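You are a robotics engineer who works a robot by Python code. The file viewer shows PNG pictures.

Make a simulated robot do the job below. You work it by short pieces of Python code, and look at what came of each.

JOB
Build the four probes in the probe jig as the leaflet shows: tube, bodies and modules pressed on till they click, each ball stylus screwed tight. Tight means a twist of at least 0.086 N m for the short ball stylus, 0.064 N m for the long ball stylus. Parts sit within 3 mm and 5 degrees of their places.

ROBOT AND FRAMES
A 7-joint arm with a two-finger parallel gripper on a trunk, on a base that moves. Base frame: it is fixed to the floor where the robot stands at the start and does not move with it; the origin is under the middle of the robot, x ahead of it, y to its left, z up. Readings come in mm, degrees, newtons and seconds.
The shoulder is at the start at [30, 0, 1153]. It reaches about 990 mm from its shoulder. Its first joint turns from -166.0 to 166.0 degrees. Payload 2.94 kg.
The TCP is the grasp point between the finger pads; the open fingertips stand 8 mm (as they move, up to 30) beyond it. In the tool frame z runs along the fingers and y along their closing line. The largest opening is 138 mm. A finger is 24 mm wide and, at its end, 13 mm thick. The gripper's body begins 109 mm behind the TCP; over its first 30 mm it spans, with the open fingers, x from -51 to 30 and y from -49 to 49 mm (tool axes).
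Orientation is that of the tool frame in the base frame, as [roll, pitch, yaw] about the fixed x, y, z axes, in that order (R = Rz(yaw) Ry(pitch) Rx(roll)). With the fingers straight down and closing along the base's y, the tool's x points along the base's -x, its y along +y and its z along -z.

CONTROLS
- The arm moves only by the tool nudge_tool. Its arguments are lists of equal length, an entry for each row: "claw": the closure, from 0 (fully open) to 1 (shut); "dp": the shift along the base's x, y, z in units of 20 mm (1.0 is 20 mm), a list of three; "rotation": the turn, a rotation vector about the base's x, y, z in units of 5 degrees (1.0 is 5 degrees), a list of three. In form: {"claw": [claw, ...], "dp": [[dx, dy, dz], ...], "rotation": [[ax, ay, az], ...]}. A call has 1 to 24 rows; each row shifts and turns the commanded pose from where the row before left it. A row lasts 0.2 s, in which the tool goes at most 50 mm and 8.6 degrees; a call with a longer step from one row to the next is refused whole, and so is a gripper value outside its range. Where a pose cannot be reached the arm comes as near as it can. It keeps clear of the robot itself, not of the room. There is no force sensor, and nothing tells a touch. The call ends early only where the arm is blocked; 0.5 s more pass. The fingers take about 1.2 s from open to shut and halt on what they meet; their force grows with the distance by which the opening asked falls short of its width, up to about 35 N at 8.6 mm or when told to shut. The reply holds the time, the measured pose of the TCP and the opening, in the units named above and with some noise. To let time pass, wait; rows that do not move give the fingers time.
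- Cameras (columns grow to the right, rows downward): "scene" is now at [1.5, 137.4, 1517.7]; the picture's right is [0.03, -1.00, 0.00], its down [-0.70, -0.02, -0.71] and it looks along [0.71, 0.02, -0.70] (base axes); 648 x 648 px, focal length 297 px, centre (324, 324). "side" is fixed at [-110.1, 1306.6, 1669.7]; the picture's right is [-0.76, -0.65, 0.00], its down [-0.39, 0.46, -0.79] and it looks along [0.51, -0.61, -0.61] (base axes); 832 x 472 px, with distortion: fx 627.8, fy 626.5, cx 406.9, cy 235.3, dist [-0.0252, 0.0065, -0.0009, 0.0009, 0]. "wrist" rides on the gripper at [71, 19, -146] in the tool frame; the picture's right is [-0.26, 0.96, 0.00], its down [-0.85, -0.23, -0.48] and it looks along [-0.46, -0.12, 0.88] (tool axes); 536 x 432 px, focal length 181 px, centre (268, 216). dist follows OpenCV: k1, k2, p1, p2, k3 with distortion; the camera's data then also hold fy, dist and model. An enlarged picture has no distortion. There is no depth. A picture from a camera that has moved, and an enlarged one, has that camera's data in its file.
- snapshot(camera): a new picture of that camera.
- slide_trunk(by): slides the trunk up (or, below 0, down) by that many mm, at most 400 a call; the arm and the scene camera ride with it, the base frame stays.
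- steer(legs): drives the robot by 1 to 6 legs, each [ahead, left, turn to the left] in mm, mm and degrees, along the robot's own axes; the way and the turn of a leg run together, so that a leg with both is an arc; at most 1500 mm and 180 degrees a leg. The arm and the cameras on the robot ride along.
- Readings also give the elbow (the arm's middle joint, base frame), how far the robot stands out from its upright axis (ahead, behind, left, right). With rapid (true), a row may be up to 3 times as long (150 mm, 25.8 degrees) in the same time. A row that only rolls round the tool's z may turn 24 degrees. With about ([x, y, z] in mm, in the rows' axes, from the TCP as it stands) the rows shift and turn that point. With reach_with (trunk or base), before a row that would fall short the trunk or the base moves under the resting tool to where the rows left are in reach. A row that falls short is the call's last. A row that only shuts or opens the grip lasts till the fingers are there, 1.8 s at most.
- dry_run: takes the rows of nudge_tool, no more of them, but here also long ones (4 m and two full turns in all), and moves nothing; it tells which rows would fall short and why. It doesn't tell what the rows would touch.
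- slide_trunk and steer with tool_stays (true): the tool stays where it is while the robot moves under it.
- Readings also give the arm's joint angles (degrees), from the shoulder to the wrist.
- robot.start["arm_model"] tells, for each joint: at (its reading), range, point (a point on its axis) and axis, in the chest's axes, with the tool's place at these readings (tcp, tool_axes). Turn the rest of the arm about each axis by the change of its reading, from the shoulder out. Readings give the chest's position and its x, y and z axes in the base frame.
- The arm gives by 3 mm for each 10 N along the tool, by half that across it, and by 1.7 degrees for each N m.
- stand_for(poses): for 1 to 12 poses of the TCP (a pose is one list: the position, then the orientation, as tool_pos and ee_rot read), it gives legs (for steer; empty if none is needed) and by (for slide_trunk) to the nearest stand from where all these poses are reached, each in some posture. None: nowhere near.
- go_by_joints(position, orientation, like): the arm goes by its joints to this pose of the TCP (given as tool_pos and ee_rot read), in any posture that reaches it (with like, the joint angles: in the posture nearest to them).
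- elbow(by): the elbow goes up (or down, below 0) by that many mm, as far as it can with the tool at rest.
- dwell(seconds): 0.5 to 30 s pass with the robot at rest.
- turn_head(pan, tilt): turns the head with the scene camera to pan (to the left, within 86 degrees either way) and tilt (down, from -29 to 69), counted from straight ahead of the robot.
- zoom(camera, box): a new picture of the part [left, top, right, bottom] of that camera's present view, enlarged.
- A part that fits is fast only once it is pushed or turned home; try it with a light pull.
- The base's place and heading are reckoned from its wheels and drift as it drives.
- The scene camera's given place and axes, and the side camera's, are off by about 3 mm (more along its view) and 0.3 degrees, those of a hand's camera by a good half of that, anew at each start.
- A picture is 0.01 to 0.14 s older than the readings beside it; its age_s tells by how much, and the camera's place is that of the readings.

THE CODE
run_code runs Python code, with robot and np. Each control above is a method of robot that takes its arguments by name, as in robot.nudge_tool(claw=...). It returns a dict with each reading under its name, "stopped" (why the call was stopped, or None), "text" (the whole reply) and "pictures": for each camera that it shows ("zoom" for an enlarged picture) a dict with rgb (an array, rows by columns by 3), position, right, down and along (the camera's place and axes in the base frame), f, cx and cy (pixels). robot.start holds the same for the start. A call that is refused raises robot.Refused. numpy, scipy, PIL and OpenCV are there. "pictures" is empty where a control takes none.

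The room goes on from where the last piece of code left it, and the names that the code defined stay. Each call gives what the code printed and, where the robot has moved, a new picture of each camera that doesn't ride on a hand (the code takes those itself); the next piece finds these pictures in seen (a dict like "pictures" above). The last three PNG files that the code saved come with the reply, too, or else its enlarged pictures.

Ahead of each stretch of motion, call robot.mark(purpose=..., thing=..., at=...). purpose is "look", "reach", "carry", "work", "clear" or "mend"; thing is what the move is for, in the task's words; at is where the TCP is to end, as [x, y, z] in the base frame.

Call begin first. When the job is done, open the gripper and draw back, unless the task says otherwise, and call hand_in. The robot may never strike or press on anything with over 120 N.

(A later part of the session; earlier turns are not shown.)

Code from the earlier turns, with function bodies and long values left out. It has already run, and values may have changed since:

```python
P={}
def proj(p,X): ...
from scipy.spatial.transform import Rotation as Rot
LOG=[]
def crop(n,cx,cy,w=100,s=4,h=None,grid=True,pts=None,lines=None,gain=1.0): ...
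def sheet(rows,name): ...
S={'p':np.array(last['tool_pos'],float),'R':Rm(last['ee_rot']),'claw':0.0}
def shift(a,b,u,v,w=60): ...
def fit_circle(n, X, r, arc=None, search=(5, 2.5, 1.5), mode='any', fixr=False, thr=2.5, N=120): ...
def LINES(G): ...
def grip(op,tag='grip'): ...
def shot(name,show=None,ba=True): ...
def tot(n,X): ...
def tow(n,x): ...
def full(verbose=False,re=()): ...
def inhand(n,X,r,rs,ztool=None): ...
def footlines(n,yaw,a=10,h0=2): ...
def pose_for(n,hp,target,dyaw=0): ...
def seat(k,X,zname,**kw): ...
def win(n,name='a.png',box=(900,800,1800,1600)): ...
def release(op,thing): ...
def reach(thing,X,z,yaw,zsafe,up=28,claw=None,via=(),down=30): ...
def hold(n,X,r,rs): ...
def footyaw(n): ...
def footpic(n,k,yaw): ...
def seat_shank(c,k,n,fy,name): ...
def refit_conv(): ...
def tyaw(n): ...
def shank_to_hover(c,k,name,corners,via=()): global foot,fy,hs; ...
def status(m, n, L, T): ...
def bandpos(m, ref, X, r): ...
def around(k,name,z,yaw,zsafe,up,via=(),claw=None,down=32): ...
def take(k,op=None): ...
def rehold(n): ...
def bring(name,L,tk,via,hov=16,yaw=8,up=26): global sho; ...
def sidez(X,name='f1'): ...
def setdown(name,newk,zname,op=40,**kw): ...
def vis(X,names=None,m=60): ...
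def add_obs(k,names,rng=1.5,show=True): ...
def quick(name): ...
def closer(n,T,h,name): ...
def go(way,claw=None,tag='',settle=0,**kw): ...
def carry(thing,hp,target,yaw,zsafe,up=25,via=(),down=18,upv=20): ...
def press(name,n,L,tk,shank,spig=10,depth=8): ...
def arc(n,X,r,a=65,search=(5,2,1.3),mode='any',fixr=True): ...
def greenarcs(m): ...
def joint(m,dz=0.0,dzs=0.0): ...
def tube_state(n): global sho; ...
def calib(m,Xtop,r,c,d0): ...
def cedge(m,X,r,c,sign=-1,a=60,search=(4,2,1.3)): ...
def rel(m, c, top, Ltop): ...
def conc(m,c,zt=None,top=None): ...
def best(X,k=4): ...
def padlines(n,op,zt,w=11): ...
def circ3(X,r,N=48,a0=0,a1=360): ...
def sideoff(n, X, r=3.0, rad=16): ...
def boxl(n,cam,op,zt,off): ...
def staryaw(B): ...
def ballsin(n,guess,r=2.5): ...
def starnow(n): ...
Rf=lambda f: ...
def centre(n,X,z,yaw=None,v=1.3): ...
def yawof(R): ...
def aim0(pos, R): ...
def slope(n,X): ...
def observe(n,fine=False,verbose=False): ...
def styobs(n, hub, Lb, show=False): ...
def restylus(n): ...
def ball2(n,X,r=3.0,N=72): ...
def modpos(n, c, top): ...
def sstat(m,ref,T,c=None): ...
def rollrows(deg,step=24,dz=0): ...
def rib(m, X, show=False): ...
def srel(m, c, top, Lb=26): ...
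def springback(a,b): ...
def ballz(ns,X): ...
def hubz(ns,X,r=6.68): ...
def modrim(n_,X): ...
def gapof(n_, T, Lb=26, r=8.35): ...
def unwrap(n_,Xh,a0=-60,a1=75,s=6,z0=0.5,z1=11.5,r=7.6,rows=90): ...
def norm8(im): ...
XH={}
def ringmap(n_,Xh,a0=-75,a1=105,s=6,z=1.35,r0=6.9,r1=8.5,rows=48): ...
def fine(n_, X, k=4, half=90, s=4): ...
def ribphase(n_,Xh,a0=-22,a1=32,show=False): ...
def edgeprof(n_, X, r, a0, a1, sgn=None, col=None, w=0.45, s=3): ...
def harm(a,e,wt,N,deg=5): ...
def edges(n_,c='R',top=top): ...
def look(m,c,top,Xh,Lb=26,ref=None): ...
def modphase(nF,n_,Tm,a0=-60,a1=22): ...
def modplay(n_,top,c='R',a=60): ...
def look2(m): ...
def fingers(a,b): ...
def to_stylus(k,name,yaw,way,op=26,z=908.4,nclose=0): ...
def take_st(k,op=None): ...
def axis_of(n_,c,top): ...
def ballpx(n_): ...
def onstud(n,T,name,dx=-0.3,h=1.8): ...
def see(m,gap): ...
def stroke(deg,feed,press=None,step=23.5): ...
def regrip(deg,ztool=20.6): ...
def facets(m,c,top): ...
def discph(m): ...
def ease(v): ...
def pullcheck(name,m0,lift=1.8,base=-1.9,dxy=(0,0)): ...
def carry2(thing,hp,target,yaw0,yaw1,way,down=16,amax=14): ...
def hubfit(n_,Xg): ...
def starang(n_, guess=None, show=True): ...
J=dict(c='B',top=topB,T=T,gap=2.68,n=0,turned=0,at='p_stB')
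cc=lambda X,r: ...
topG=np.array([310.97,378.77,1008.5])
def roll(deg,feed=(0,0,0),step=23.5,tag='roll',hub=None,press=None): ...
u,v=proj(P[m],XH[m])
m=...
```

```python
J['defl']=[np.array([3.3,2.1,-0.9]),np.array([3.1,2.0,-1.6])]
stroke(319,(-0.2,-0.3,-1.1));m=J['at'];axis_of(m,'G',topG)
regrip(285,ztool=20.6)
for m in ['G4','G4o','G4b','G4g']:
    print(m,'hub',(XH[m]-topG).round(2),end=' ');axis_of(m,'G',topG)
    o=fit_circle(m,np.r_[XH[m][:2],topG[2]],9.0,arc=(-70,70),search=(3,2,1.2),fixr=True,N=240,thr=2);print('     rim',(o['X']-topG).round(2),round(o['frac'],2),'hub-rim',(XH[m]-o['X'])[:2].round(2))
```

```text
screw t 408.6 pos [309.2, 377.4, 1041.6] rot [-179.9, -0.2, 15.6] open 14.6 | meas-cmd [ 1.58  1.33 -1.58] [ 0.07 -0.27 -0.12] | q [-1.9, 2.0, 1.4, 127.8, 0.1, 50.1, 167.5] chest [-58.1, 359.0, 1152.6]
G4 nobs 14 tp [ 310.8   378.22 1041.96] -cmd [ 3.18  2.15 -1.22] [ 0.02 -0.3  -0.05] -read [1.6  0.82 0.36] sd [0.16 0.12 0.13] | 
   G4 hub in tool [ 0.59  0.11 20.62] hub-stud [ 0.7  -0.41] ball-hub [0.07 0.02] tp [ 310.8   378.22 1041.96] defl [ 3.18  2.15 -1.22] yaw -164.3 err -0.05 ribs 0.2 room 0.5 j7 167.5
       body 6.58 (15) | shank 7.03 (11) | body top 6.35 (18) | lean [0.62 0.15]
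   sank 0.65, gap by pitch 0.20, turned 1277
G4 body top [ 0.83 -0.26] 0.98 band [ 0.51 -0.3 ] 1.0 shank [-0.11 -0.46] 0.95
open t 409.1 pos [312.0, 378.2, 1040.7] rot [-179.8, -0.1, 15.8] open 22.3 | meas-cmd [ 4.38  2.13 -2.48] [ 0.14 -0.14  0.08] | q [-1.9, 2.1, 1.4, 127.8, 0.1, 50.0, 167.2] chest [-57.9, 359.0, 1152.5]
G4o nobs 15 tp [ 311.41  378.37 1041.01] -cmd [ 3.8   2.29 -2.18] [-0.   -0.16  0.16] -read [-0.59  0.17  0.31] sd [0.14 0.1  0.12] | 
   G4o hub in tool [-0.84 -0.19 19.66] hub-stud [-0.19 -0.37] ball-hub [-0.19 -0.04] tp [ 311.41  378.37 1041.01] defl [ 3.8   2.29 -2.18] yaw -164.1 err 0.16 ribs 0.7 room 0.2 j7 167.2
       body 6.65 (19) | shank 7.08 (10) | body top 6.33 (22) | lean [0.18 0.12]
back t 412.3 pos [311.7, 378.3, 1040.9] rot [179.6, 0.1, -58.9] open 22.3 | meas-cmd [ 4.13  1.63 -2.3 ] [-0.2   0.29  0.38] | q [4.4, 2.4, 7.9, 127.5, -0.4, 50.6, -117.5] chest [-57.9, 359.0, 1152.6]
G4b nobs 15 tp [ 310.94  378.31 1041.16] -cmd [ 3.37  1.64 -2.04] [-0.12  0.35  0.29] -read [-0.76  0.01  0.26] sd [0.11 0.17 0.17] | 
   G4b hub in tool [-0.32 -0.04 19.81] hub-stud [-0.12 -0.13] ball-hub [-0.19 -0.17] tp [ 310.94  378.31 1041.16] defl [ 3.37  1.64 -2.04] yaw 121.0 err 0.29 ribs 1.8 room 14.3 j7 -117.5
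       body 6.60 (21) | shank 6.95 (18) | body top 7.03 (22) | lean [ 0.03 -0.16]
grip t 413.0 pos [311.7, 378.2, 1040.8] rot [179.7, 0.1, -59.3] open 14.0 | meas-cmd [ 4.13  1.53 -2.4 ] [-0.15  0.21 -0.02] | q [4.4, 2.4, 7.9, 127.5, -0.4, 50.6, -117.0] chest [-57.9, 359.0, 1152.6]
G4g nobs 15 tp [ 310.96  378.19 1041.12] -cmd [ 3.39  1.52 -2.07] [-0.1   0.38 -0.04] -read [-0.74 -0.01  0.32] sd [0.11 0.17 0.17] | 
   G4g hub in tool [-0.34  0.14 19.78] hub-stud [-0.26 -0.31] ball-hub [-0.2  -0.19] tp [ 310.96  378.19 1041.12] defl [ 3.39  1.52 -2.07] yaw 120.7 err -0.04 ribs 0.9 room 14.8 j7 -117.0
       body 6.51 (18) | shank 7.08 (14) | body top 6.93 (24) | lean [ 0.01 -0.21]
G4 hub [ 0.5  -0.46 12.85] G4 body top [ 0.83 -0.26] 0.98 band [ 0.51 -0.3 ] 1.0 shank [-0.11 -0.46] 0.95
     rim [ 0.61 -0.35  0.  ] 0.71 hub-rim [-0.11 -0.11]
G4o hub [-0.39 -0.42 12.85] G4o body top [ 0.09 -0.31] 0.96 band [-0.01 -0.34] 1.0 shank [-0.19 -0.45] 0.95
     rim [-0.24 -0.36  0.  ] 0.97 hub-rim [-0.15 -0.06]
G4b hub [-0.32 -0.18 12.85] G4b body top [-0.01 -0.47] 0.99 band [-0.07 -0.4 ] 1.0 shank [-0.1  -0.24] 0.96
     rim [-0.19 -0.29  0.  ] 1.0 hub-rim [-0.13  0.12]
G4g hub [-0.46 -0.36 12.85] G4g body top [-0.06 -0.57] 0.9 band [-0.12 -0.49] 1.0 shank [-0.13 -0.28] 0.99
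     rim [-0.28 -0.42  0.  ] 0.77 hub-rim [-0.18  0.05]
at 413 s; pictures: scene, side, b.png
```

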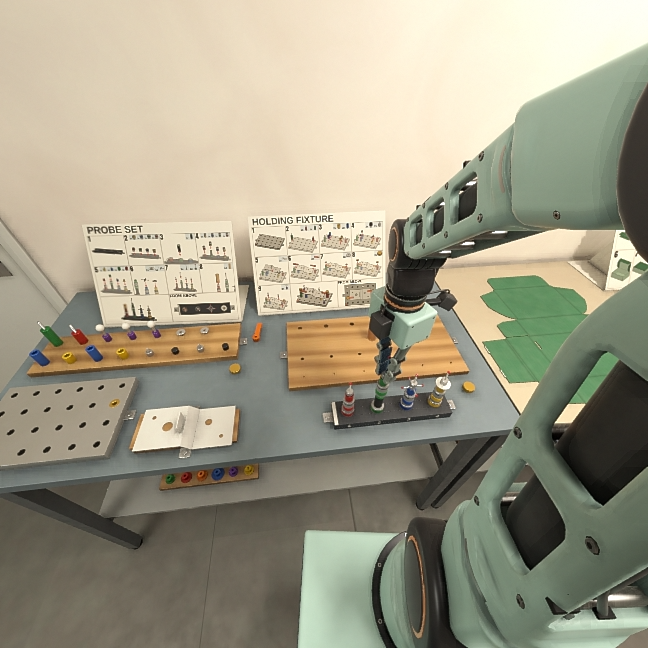

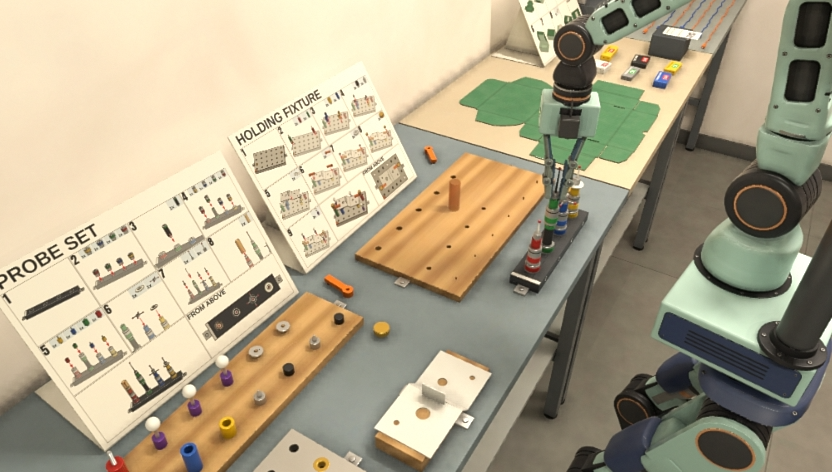

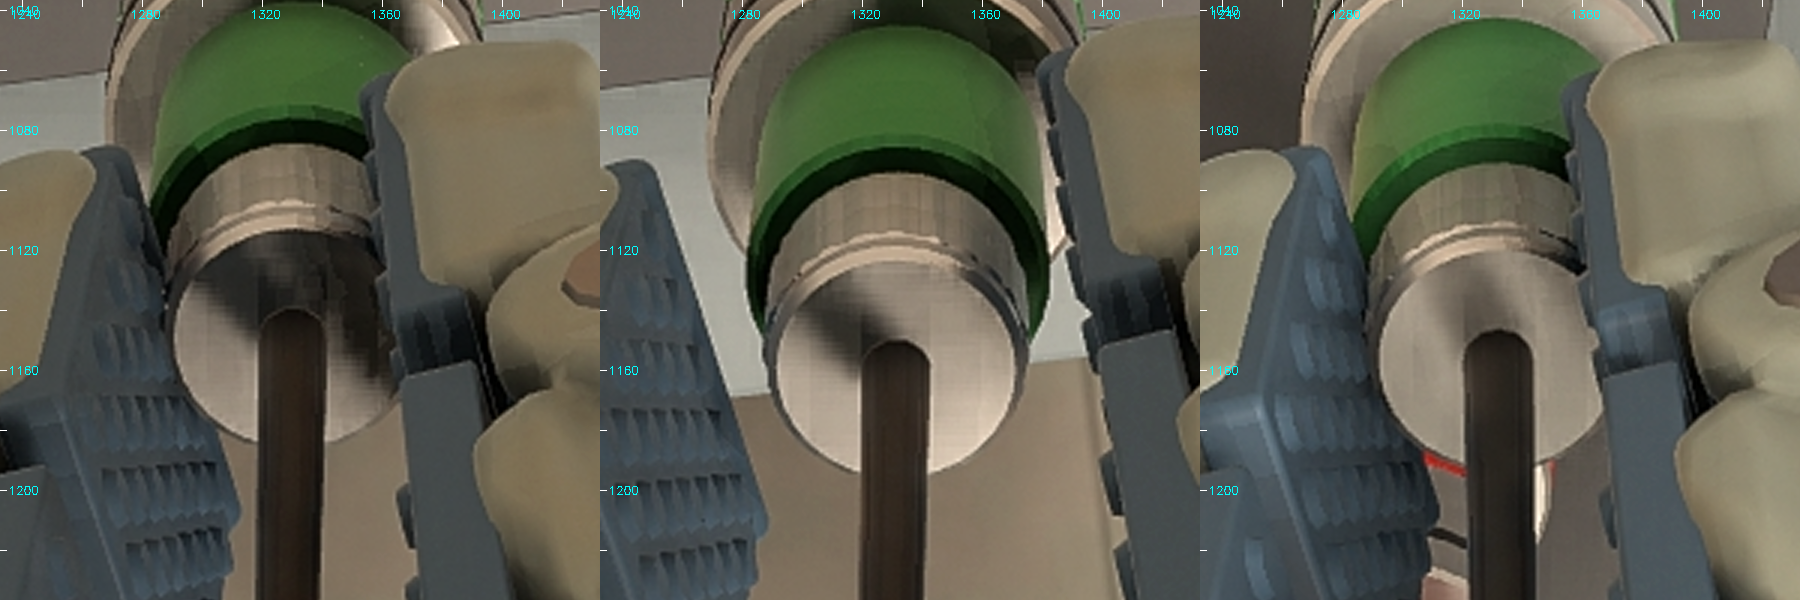

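```python
robot.mark(purpose='work',thing='screw the long ball stylus tight on the green probe',at=[311.0,378.5,1040.5])
stroke(190,(-0.1,0.1,-0.4),press=((-0.55,0.2,-9.0),0.0,0.6));m=J['at'];axis_of(m,'G',topG)
u,v=proj(P[m],XH[m]);sheet([[crop(q,u,v-50,300,2,gain=1.1) for q in ['G4g',m]]],'b.png')
```

```text
screw t 415.5 pos [309.6, 379.2, 1038.3] rot [179.8, -0.1, 111.0] open 14.5 | meas-cmd [2.68 2.23 4.5 ] [ 0.08 -0.25  0.28] | q [-2.1, 2.5, 1.2, 127.9, 0.1, 49.5, 72.2] chest [-58.2, 359.1, 1152.4]
G5 nobs 16 tp [ 311.25  378.68 1038.5 ] -cmd [4.33 1.71 4.7 ] [ 0.08 -0.32  0.18] -read [ 1.65 -0.52  0.2 ] sd [0.12 0.1  0.18] | sB(-2.2,0.8)
   G5 hub in tool [ 0.01  0.18 17.35] hub-stud [0.7  0.08] ball-hub [-0.    0.07] tp [ 311.25  378.68 1038.5 ] defl [4.33 1.71 4.7 ] yaw -69.1 err 0.18 ribs 6.2 room 14.7 j7 72.2
       body 9.56 (19) | shank 6.38 (18) | body top 9.56 (23) | lean [0.3  0.44]
   sank 2.62, gap by pitch -0.17, turned 1467
G5 body top [0.3  0.19] 0.92 band [0.22 0.09] 1.0 shank [-0.08 -0.35] 0.91
at 415 s; pictures: scene, side, b.png
```

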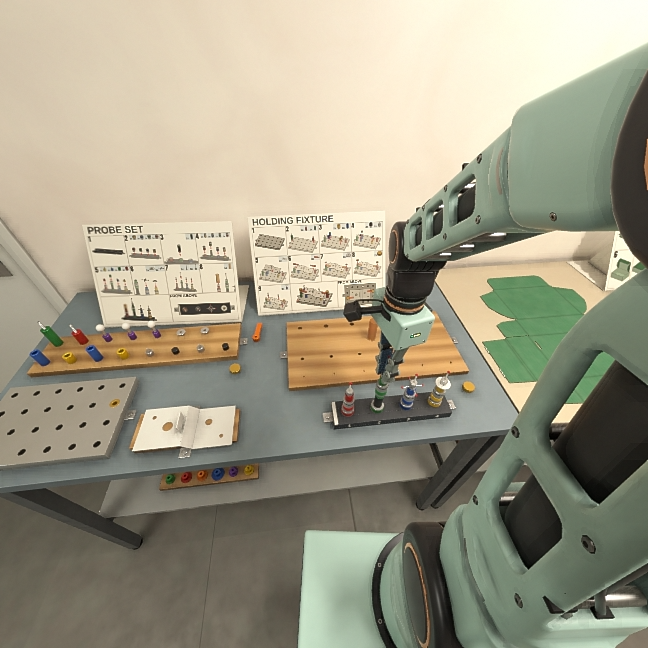

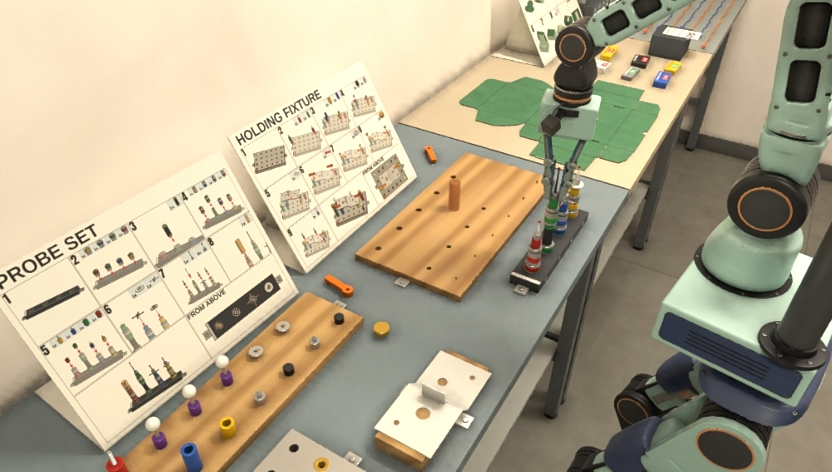

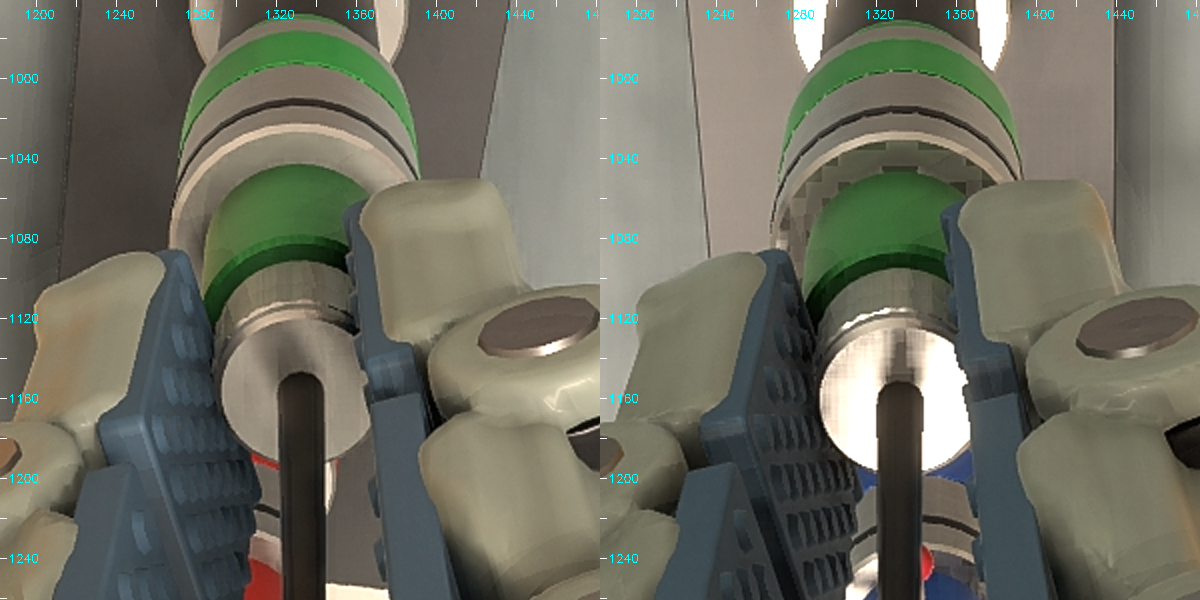

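```python
robot.mark(purpose='mend',thing='grip the long ball stylus anew after it slid in the fingers',at=[311.0,378.5,1041.8])
go([(S['p']+[0.3,-0.2,6.4],None,3.3)],tag='ease')
grip(22,'open')
R2=Rot.from_rotvec(S['R'].apply([0,0,3.]),degrees=True)*S['R']
go([(S['p']+[0,0,3.4],R2,3.5)],tag='up')
b=see('G5b',0);axis_of(b,'G',topG)
o=fit_circle(b,np.r_[XH[b][:2],topG[2]],9.0,arc=(-70,70),search=(3,2,1.2),fixr=True,N=240,thr=2);print('     rim',(o['X']-topG).round(2),round(o['frac'],2),'hub-rim',(XH[b]-o['X'])[:2].round(2))
u,v=proj(P[b],XH[b]);sheet([[crop(q,u,v-30,200,3,gain=1.1) for q in ['G4b','G5',b]]],'b.png')
```

```text
ease t 416.2 pos [310.5, 379.3, 1039.6] rot [180.0, 0.0, 110.8] open 14.5 | meas-cmd [ 3.28  2.53 -0.6 ] [-0.08 -0.1   0.08] | q [-2.1, 2.3, 1.2, 127.9, 0.1, 49.8, 72.3] chest [-57.4, 360.5, 1153.2]
open t 416.8 pos [310.7, 379.4, 1039.9] rot [180.0, -0.1, 110.8] open 21.7 | meas-cmd [ 3.48  2.63 -0.3 ] [ 0.01 -0.06  0.08] | q [-2.1, 2.4, 1.2, 127.9, 0.1, 49.8, 72.3] chest [-57.4, 360.5, 1153.4]
up t 417.5 pos [311.5, 378.9, 1041.1] rot [-179.9, -0.2, 107.8] open 21.7 | meas-cmd [ 4.28  2.13 -2.5 ] [0.08 0.06 0.08] | q [-2.2, 2.1, 1.1, 127.6, 0.1, 50.3, 75.3] chest [-57.3, 360.5, 1153.4]
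G5b nobs 16 tp [ 311.03  378.68 1041.75] -cmd [ 3.81  1.91 -1.85] [ 0.08 -0.    0.06] -read [-0.47 -0.22  0.65] sd [0.12 0.1  0.18] | sF(1.2,-0.0)
   G5b hub in tool [-0.12 -0.21 20.6 ] hub-stud [ 0.06 -0.17] ball-hub [0.16 0.06] tp [ 311.03  378.68 1041.75] defl [ 3.81  1.91 -1.85] yaw -72.2 err 0.06 ribs 3.5 room 14.3 j7 75.3
       body 9.32 (16) | shank 5.81 (19) | body top 9.60 (17) | lean [-0.17  0.36]
G5b body top [-0.26  0.05] 0.95 band [-0.29 -0.05] 1.0 shank [-0.12 -0.41] 0.95
     rim [-0.19 -0.18  0.  ] 0.84 hub-rim [ 0.06 -0.04]
at 417 s; pictures: scene, side, b.png
```

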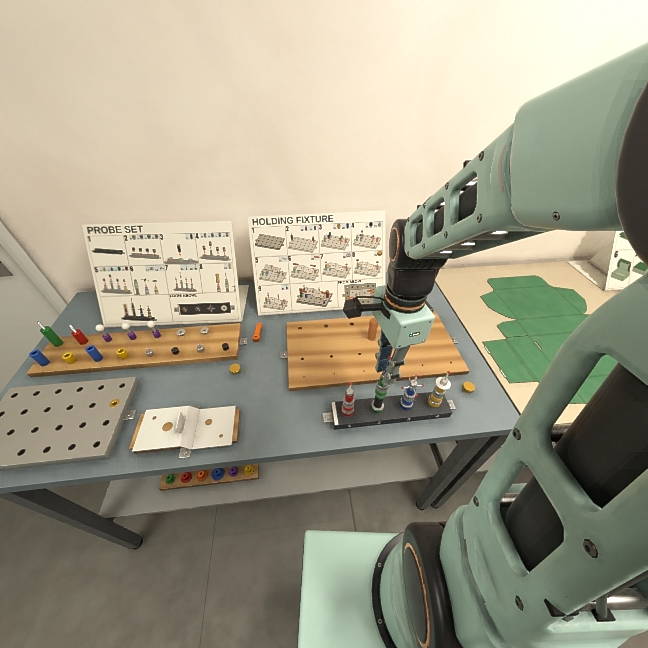

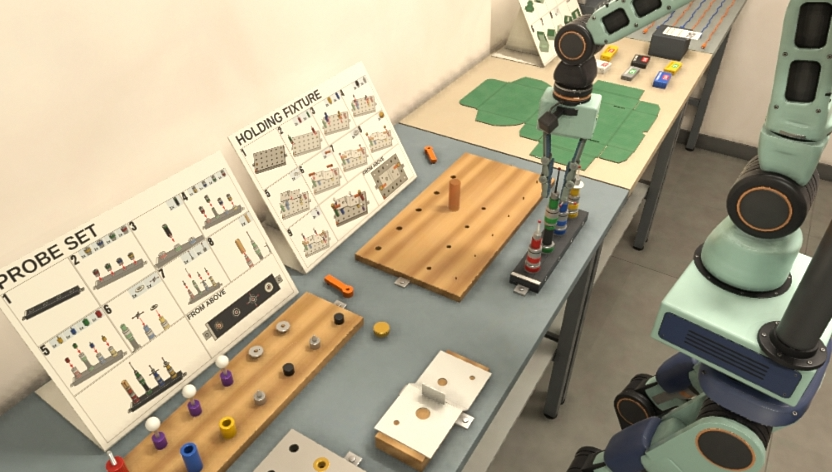

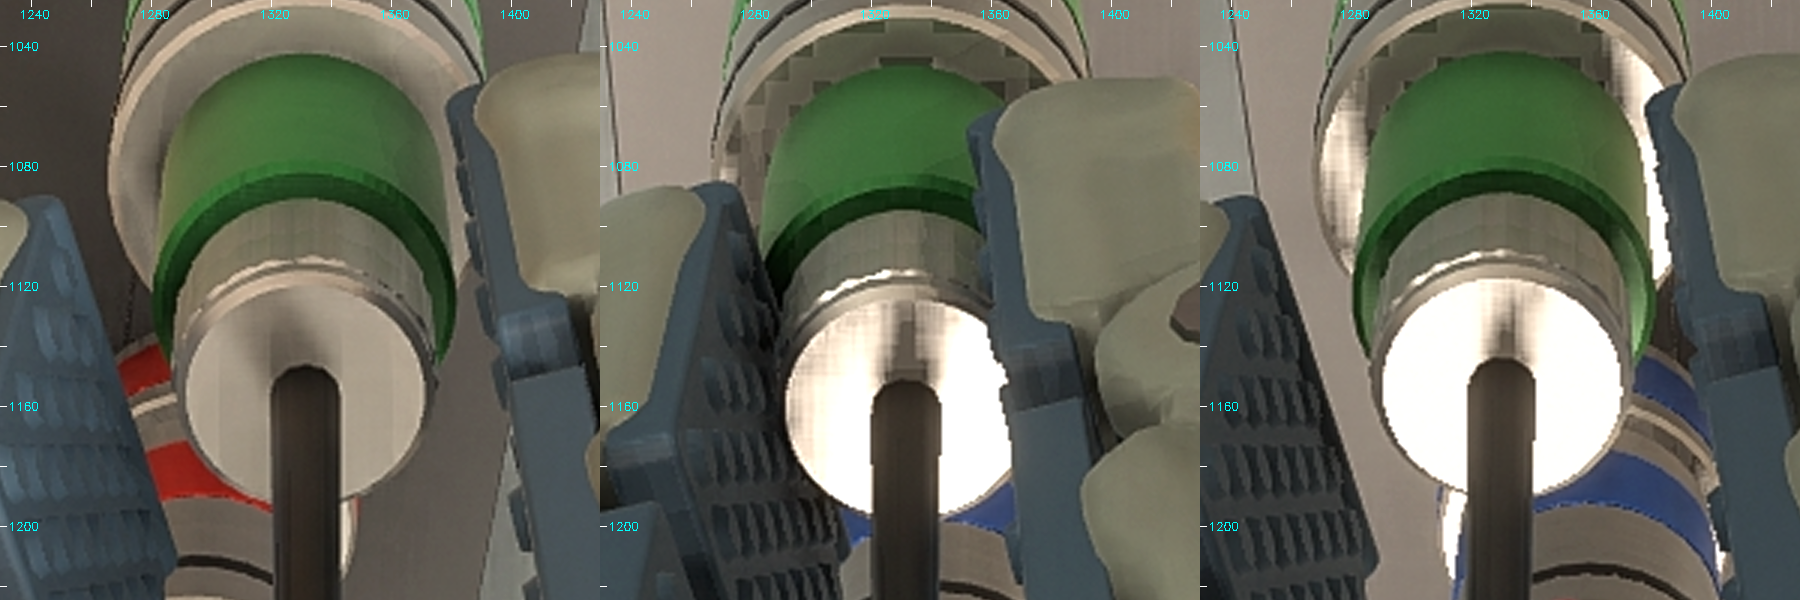

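```python
robot.mark(purpose='work',thing='screw the long ball stylus tight on the green probe',at=[311.0,378.5,1041.3])
grip(None);J['at']=see('G5g',0)
stroke(30,(0,0,-0.1),press=((-0.75,0.1,-8.6),0.0,0.55),step=7);m=J['at'];axis_of(m,'G',topG)
u,v=proj(P[m],XH[m]);sheet([[crop(q,u,v-50,300,2,gain=1.1) for q in ['G5g',m]]],'b.png')
```

```text
grip t 418.2 pos [311.3, 378.9, 1041.2] rot [-179.9, -0.2, 107.8] open 14.6 | meas-cmd [ 4.08  2.13 -2.4 ] [0.08 0.06 0.08] | q [-2.2, 2.1, 1.1, 127.6, 0.1, 50.4, 75.3] chest [-57.4, 360.5, 1153.4]
G5g nobs 16 tp [ 310.91  378.65 1041.82] -cmd [ 3.69  1.88 -1.77] [0.08 0.04 0.06] -read [-0.39 -0.25  0.62] sd [0.12 0.1  0.17] | 
   G5g hub in tool [-0.19  0.1  20.67] hub-stud [ 0.24 -0.16] ball-hub [0.07 0.06] tp [ 310.91  378.65 1041.82] defl [ 3.69  1.88 -1.77] yaw -72.2 err 0.06 ribs 3.0 room 14.8 j7 75.3
       body 9.19 (19) | shank 5.51 (14) | body top 9.83 (20) | lean [-0.09  0.35]
screw t 419.8 pos [311.6, 378.8, 1041.0] rot [179.9, -0.2, 78.1] open 14.6 | meas-cmd [5.13 1.93 6.1 ] [ 0.09 -0.24  0.38] | q [-3.1, 2.1, 0.2, 127.8, 0.2, 49.9, 105.0] chest [-58.2, 360.0, 1154.0]
G6 nobs 14 tp [ 311.12  378.55 1041.61] -cmd [4.65 1.68 6.71] [ 0.08 -0.41  0.26] -read [-0.48 -0.25  0.61] sd [0.12 0.13 0.17] | 
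   G6 hub in tool [-0.1   0.14 20.46] hub-stud [ 0.58 -0.24] ball-hub [-0.06  0.04] tp [ 311.12  378.55 1041.61] defl [4.65 1.68 6.71] yaw -102.0 err 0.25 ribs 2.9 room 0.1 j7 105.0
       body 0.99 (17) | shank 6.19 (15) | body top 0.74 (20) | lean [0.42 0.3 ]
   sank 0.21, gap by pitch -0.23, turned 1497
G6 body top [ 0.4  -0.06] 0.96 band [ 0.27 -0.13] 1.0 shank [-0.14 -0.43] 1.0
at 420 s; pictures: scene, side, b.png
```

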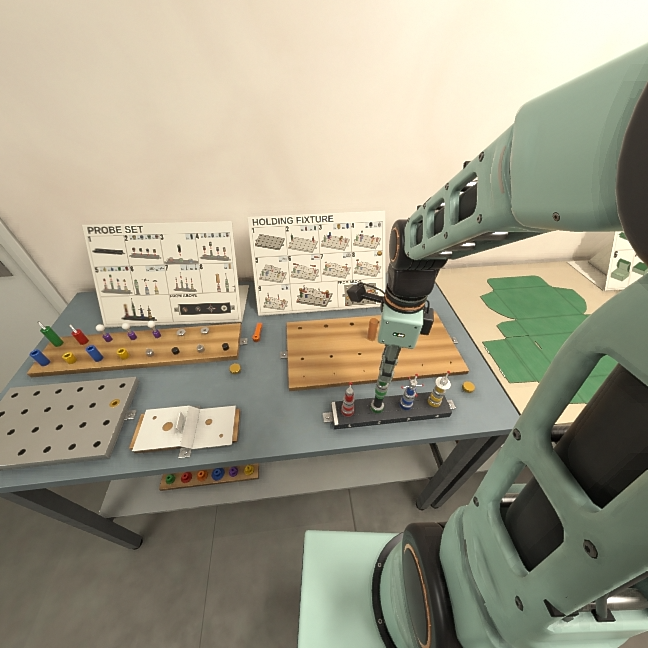

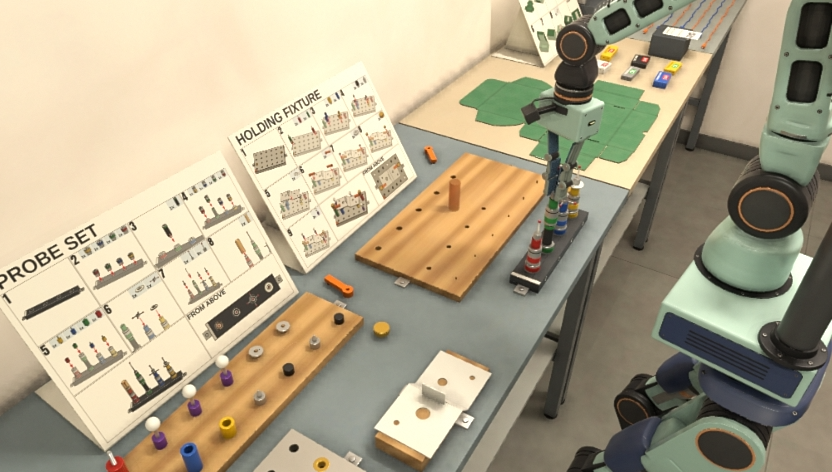

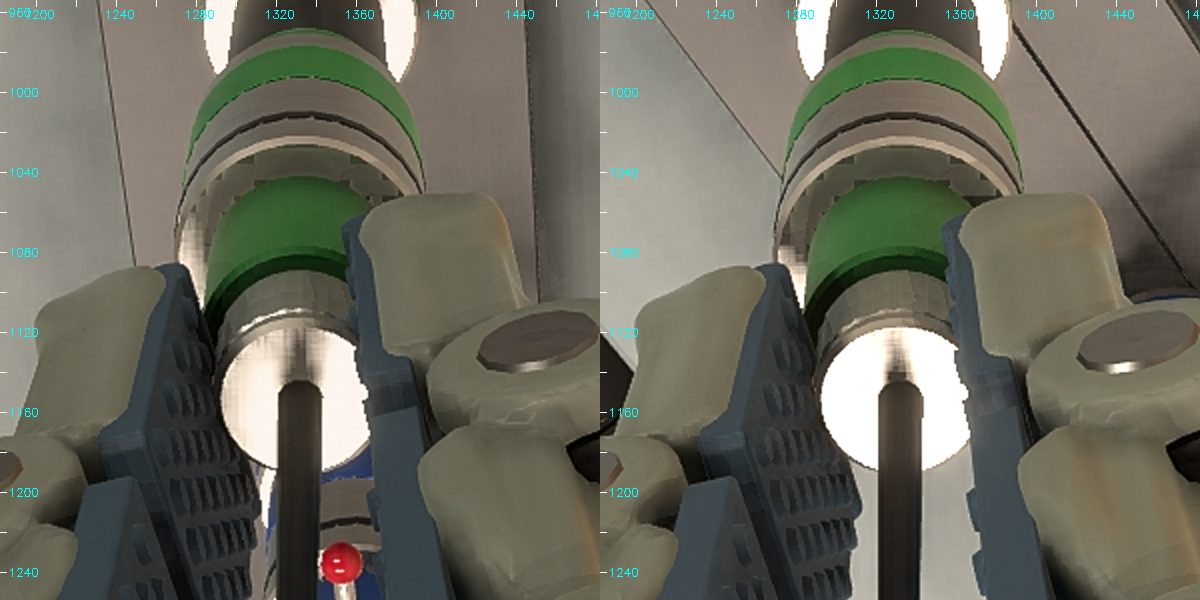

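```python
stroke(21,(-0.45,0,0),press=((-0.3,0.03,-3.4),0.0,0.5),step=7);m=J['at'];axis_of(m,'G',topG)
u,v=proj(P[m],XH[m]);sheet([[crop(q,u,v-50,300,2,gain=1.1) for q in ['G6',m]]],'b.png')
```

```text
screw t 420.9 pos [311.3, 378.8, 1040.8] rot [179.3, -0.6, 57.3] open 14.6 | meas-cmd [5.58 1.9  9.3 ] [ 0.04 -1.01  0.57] | q [-3.9, 1.8, -0.5, 128.2, 0.0, 49.2, 125.8] chest [-57.9, 360.0, 1152.6]
G7 nobs 11 tp [ 310.94  378.55 1041.42] -cmd [5.22 1.65 9.92] [-0.04 -0.93  0.88] -read [-0.36 -0.25  0.62] sd [0.19 0.15 0.16] | 
   G7 hub in tool [-0.1   0.12 20.27] hub-stud [ 0.51 -0.3 ] ball-hub [-0.02  0.11] tp [ 310.94  378.55 1041.42] defl [5.22 1.65 9.92] yaw -122.4 err 0.88 ribs 2.2 room 10.4 j7 125.8
       body 5.20 (16) | shank 5.86 (14) | body top 5.20 (19) | lean [0.43 0.16]
   sank 0.19, gap by pitch -0.27, turned 1518
G7 body top [ 0.41 -0.19] 0.96 band [ 0.32 -0.25] 1.0 shank [-0.11 -0.42] 0.99
at 421 s; pictures: scene, side, b.png
```

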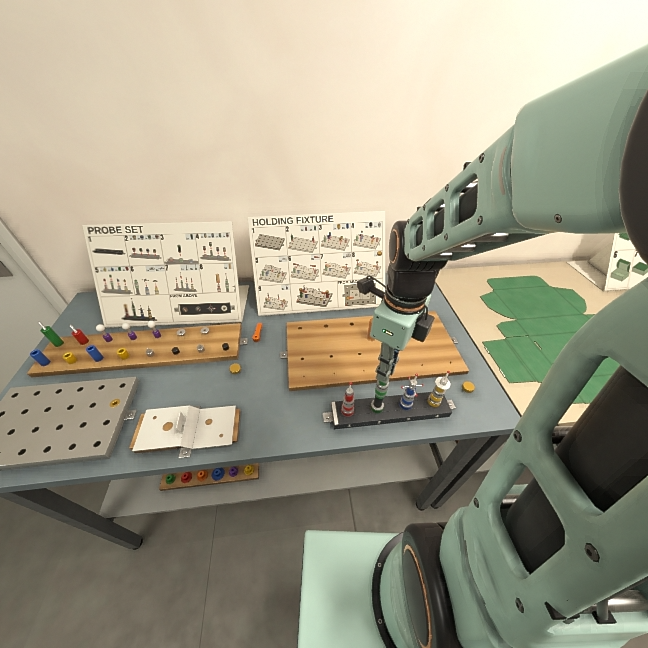

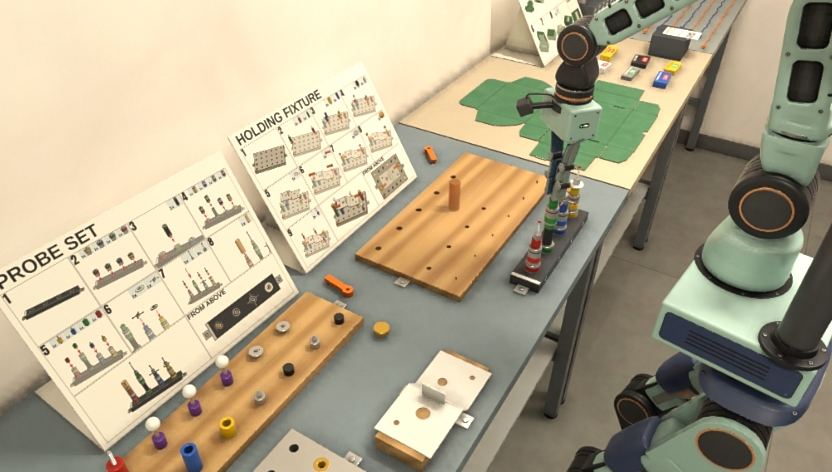

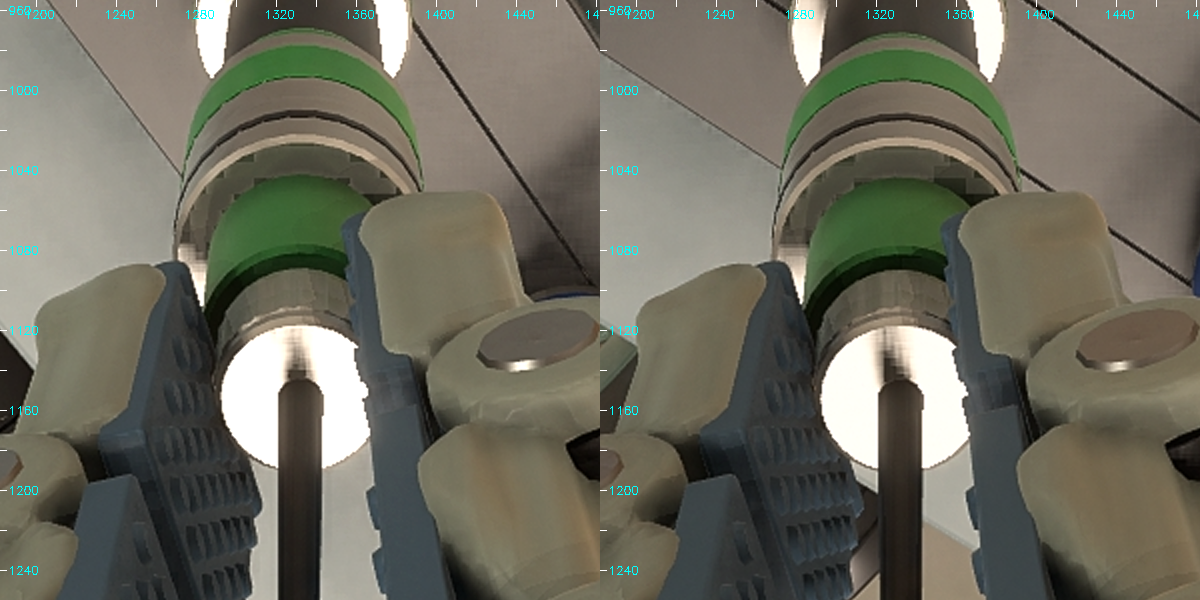

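```python
m0='G7';d=(P[m0]['tp']-P[m0]['cp'])[2];base=-1.8;sidez(topG-[0,0,62],'sp');e=np.array([1.2,-0.15,0])
robot.mark(purpose='work',thing='light pull on the green probe',at=(P[m0]['tp']+[0,0,1.8]).round(1).tolist())
go([(S['p']+e+[0,0,d-base-1.0],None,3.2),(S['p']+e+[0,0,d-base+1.9],None,1.0)],tag='pull')
m='u_stL';shot(m);dz=P[m]['tp'][2]-P['G5g']['tp'][2];print('hand above its unloaded grip height %.2f'%dz,P[m]['tp'],P[m]['tp']-P[m]['cp'])
axis_of(m,'G',topG);axis_of(m,'G',topG+[0,0,dz])
sidez(topG-[0,0,62],'f1');pts=[]
for nm,X in [('shank',np.r_[topG[:2],893]+[-12,7,0]),('tube',np.r_[topG[:2],943]+[-7,6,0]),('body',np.r_[topG[:2],962]+[-9,8,0])]:
    u,v=proj(P['f1'],X)+np.array([-3,5]);pts.append((u,v));print(nm,shift('sp','f1',int(u),int(v),14))
u,v=pts[0];sheet([[crop('sp',u,v-90,280,3,pts=pts),crop('f1',u,v-90,280,3)]],'b.png')
```

```text
pull t 422.6 pos [310.2, 379.1, 1042.2] rot [179.7, -0.2, 57.1] open 14.6 | meas-cmd [ 3.28  2.35 -2.92] [-0.08 -0.46  0.38] | q [-3.9, 1.6, -0.5, 128.0, 0.1, 50.1, 126.0] chest [-57.3, 359.8, 1153.2]
u_stL nobs 11 tp [ 310.04  378.49 1042.85] -cmd [ 3.12  1.74 -2.27] [-0.03 -0.45  0.37] -read [-0.16 -0.61  0.65] sd [0.19 0.15 0.16] | 
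hand above its unloaded grip height 1.03 [ 310.04  378.49 1042.85] [ 3.12  1.74 -2.27]
u_stL body top [-1.18 -0.49] 0.96 band [-1.05 -0.48] 1.0 shank [-0.21 -0.32] 0.98
u_stL body top [-0.94 -0.29] 0.96 band [-0.85 -0.31] 1.0 shank [-0.07 -0.18] 0.96
shank [-0.03 -0.03]
tube [ 2.68 -2.09]
body [ 3.23 -1.96]
at 423 s; pictures: scene, side, sp.png, f1.png, b.png
```

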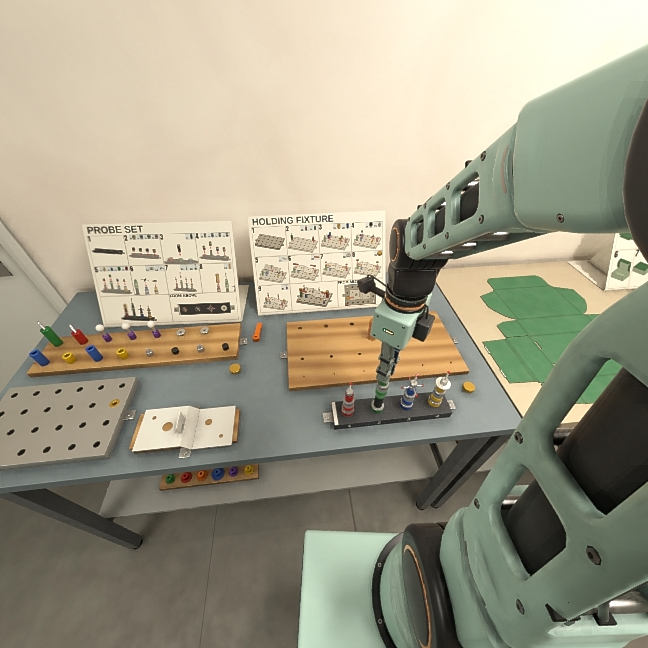

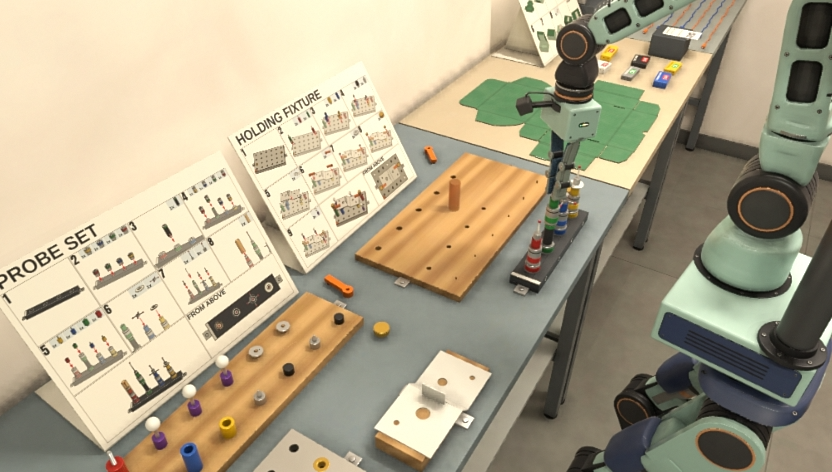

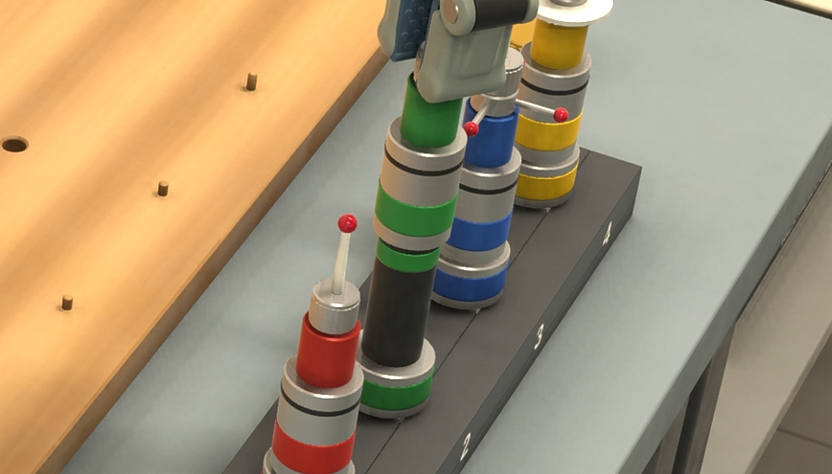

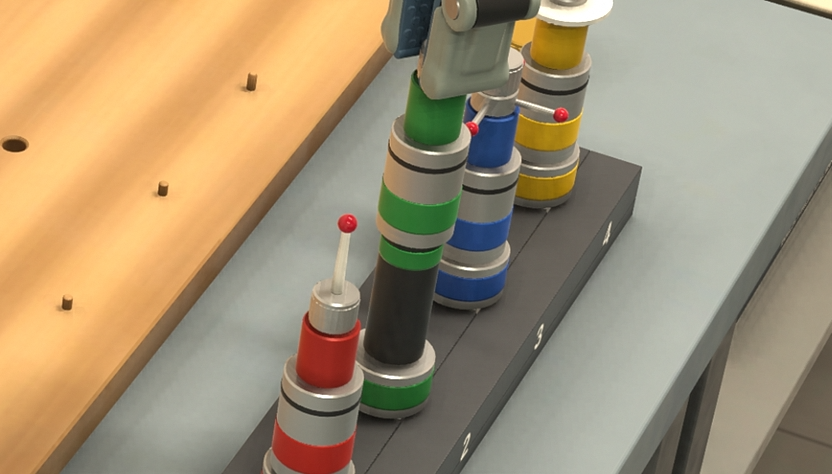

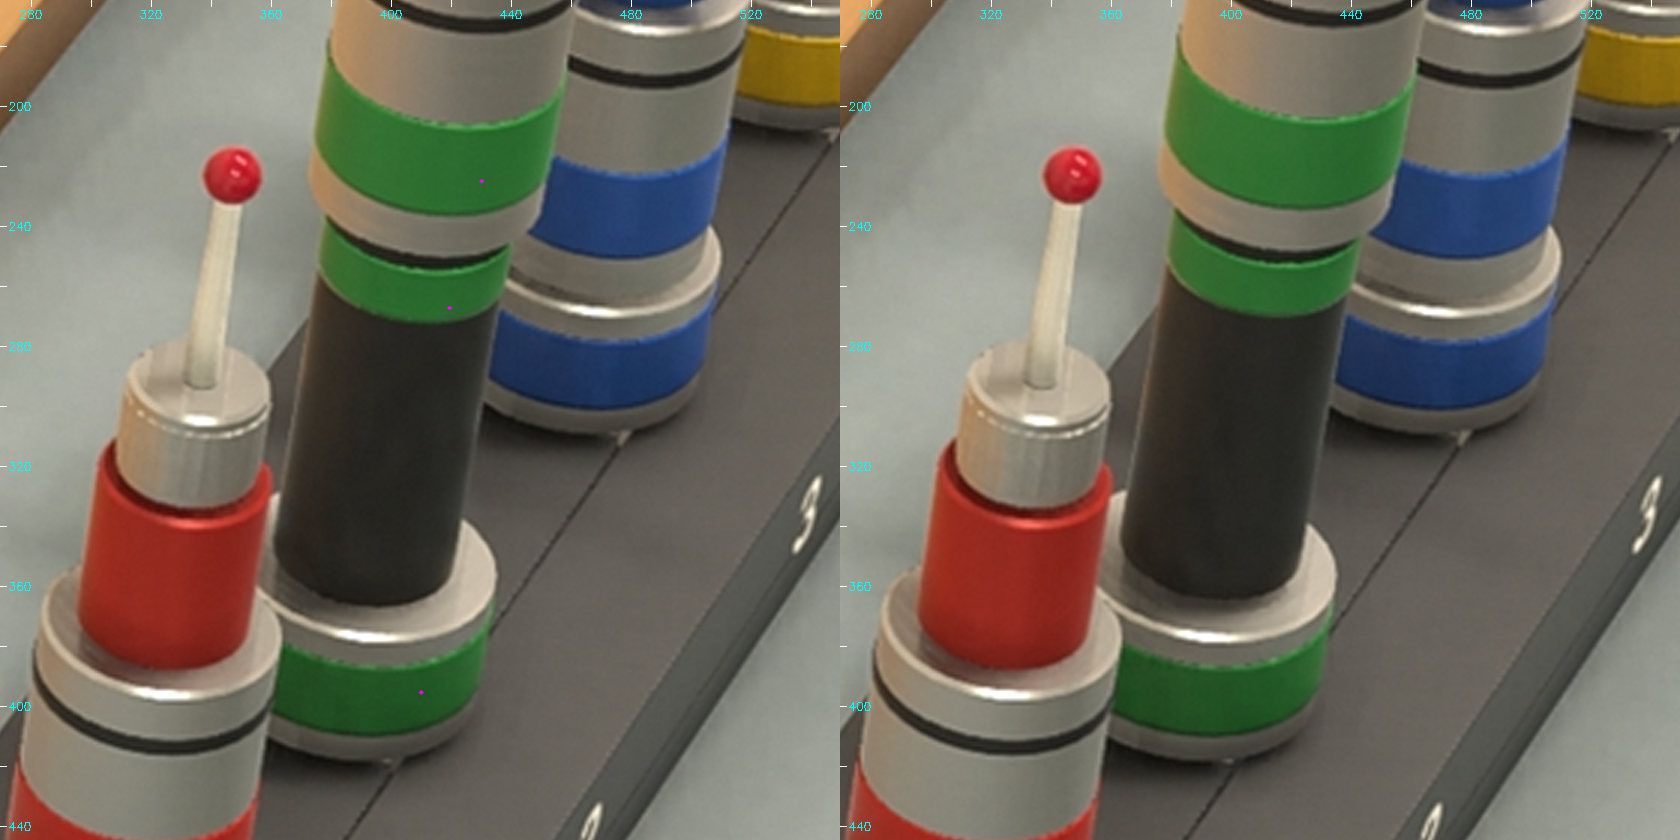

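```python
names=list(P);i0=[i for i,k in enumerate(names) if 'tub' in k.lower() or 'tu' in k][:1];print(i0)
for k in names:
    p=P[k]
    if 'tp' in p and 'cp' in p and np.hypot(p['tp'][0]-311,p['tp'][1]-378.6)<25 and not k.startswith('G'):
        print(k,'tp',p['tp'].round(1),'defl',(p['tp']-p['cp']).round(1),'yaw %.0f'%yawof(p['tR']),'axis',np.degrees(p['tR'].apply([0,0,1])[:2]).round(2))
print(LOG[0].keys())
for i,l in enumerate(LOG):
    if np.hypot(l['cp'][0]-311,l['cp'][1]-378.6)<12 and l.get('t',0)<370: print(i,{k:(np.round(v,1) if not isinstance(v,Rot) else '') for k,v in l.items() if k in('t','cp','mp','pos','open','op')})
```

```text
[38]
h_shG tp [311.4 378.4 931.9] defl [ 0.8 -0.7 -0.5] yaw 8 axis [-0.14 -0.08]
s_shG tp [310.9 378.4 912.6] defl [ 0.6 -0.8 -0.2] yaw 8 axis [-0.06 -0.05]
h_tube tp [311.3 379.1 969.4] defl [-0.2 -0.5 -0.8] yaw 8 axis [ 0.05 -0.12]
p1_tube tp [312.9 378.4 952.6] defl [ 0.5 -0.9  2.3] yaw 8 axis [ 0.07 -0.07]
p2_tube tp [312.9 378.3 952.5] defl [ 0.8 -1.2  7.3] yaw 8 axis [ 0.07 -0.  ]
u_tube tp [312.6 378.5 955.1] defl [ 0.5 -1.1 -1.1] yaw 8 axis [ 0.06 -0.11]
h_boG tp [ 312.1  378.  1009.7] defl [-0.3 -1.1 -0.1] yaw 8 axis [0.02 0.02]
p_boG tp [312.8 378.3 992.9] defl [ 0.1 -1.2  7.8] yaw 8 axis [0.14 0.15]
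u_boG tp [312.7 378.3 993.9] defl [ 0.  -1.2 -2.2] yaw 8 axis [0.23 0.09]
h_moG tp [ 312.7  378.8 1034. ] defl [ 0.4 -0.7 -0.6] yaw 8 axis [0.05 0.09]
p_moG tp [ 313.5  378.5 1021.7] defl [ 1.5 -0.6  6.9] yaw 8 axis [0.14 0.18]
u_moG tp [ 312.9  378.7 1024.4] defl [ 0.9 -0.5 -1.4] yaw 8 axis [0.09 0.07]
l_tube tp [ 312.3  378.3 1036.3] defl [ 0.6 -0.8 -0.6] yaw 8 axis [0.06 0.08]
r1_tube tp [ 312.4  378.6 1021.8] defl [ 1.2 -0.8  2.6] yaw 8 axis [0.12 0.13]
r2_tube tp [ 312.9  378.4 1019.2] defl [ 1.9 -1.   7.5] yaw 8 axis [0.31 0.22]
r3_tube tp [ 311.8  378.5 1019.3] defl [ 1.2 -1.  -0.1] yaw 8 axis [0.4 0.1]
r4_tube tp [ 311.8  378.6 1023.5] defl [ 0.8 -0.9 -0.4] yaw 8 axis [0.29 0.08]
l2_tube tp [ 311.8  379.  1051.2] defl [ 0.8 -0.6 -0.7] yaw 8 axis [0.25 0.04]
l3_tube tp [ 311.8  379.  1030.2] defl [ 0.8 -0.1 -1.5] yaw 8 axis [0.68 0.12]
r5_tube tp [ 311.9  378.7 1019.3] defl [ 1.5 -0.3  5.3] yaw 8 axis [0.89 0.19]
r6_tube tp [ 311.9  378.8 1022.3] defl [ 0.8 -0.4 -0.7] yaw 8 axis [0.71 0.13]
r7_tube tp [ 312.1  378.  1017.5] defl [ 2.2 -1.  12. ] yaw 8 axis [1.07 0.37]
r8_tube tp [ 311.6  378.4 1020.8] defl [ 0.5 -0.8 -0.4] yaw 8 axis [0.75 0.14]
t0 tp [323.8 380.3 933.1] defl [ 0.2 -0.9 -1.1] yaw 8 axis [-40.2   -5.47]
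t1 tp [323.8 380.3 933.2] defl [ 0.1 -1.  -1. ] yaw 8 axis [-40.21  -5.46]
t2 tp [324.4 380.3 981.9] defl [ 0.7 -1.  -0.3] yaw 8 axis [-40.12  -5.44]
t3 tp [324.6 380.4 952.3] defl [ 0.8 -0.8 -0.4] yaw 8 axis [-40.16  -5.43]
t4 tp [324.  380.5 933.1] defl [ 2.2 -0.4  3.6] yaw 8 axis [-40.18  -5.44]
t5 tp [324.  380.5 933.2] defl [ 1.  -0.6 -0.1] yaw 8 axis [-40.21  -5.44]
h_stL tp [ 312.1  379.4 1050.1] defl [ 2.7  2.4 -1.4] yaw 155 axis [-0.15  0.07]
h2_stL tp [ 311.   377.8 1048.8] defl [ 2.3  1.6 -0.6] yaw 155 axis [-0.13  0.09]
p_stL tp [ 311.   378.8 1044.7] defl [2.  2.1 0.1] yaw 155 axis [0.41 0.09]
u_stL tp [ 310.   378.5 1042.9] defl [ 3.1  1.7 -2.3] yaw -123 axis [0.35 0.05]
dict_keys(['cp', 'cR', 'stopped', 't', 'tool_pos', 'ee_rot', 'opening', 'joint angles', 'elbow', "joints allow a turn about the tool's z of", 'trunk travel left (down, up)', 'robot x, y, heading', 'stands out', 'chest position', 'chest axes', 'head pan, tilt'])
9 {'cp': array([310.6, 379.1, 932.4]), 't': np.float64(23.9)}
10 {'cp': array([310.3, 379.2, 912.8]), 't': np.float64(25.2)}
11 {'cp': array([310.3, 379.2, 912.8]), 't': np.float64(25.8)}
24 {'cp': array([311.6, 379.6, 970.2]), 't': np.float64(49.0)}
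25 {'cp': array([312.4, 379.3, 950.3]), 't': np.float64(50.5)}
26 {'cp': array([312.1, 379.5, 945.3]), 't': np.float64(51.3)}
27 {'cp': array([312.1, 379.5, 956.3]), 't': np.float64(52.1)}
28 {'cp': array([312.1, 379.5, 953.1]), 't': np.float64(52.6)}
29 {'cp': array([312.1, 379.5, 953.1]), 't': np.float64(53.4)}
53 {'cp': array([ 312.3,  379.1, 1009.8]), 't': np.float64(91.1)}
54 {'cp': array([312.7, 379.5, 985.1]), 't': np.float64(92.8)}
55 {'cp': array([312.7, 379.5, 996.1]), 't': np.float64(93.4)}
56 {'cp': array([312.7, 379.5, 992.9]), 't': np.float64(94.1)}
57 {'cp': array([312.7, 379.5, 992.9]), 't': np.float64(94.7)}
82 {'cp': array([ 312.3,  379.3, 1034.6]), 't': np.float64(131.1)}
83 {'cp': array([ 312. ,  379.1, 1014.8]), 't': np.float64(132.8)}
84 {'cp': array([ 312. ,  379.1, 1025.8]), 't': np.float64(133.4)}
85 {'cp': array([ 311.7,  379.1, 1036.8]), 't': np.float64(134.8)}
86 {'cp': array([ 311.2,  379.4, 1019.2]), 't': np.float64(136.6)}
87 {'cp': array([ 311. ,  379.4, 1011.7]), 't': np.float64(137.8)}
88 {'cp': array([ 310.6,  379.5, 1019.5]), 't': np.float64(139.0)}
89 {'cp': array([ 311. ,  379.5, 1023.9]), 't': np.float64(140.1)}
90 {'cp': array([ 311. ,  379.5, 1051.9]), 't': np.float64(141.5)}
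91 {'cp': array([ 311. ,  379.1, 1031.7]), 't': np.float64(143.1)}
92 {'cp': array([ 310.5,  379. , 1014. ]), 't': np.float64(145.2)}
93 {'cp': array([ 311.1,  379.2, 1023. ]), 't': np.float64(146.8)}
94 {'cp': array([ 310. ,  379. , 1005.5]), 't': np.float64(148.6)}
95 {'cp': array([ 311.1,  379.3, 1021.2]), 't': np.float64(150.3)}
96 {'cp': array([ 310.8,  379.3, 1017.6]), 't': np.float64(150.9)}
97 {'cp': array([ 310.8,  379.3, 1017.6]), 't': np.float64(151.6)}
102 {'cp': array([321.8, 380.9, 929.5]), 't': np.float64(159.9)}
at 423 s; pictures: none, as the robot has not moved
```

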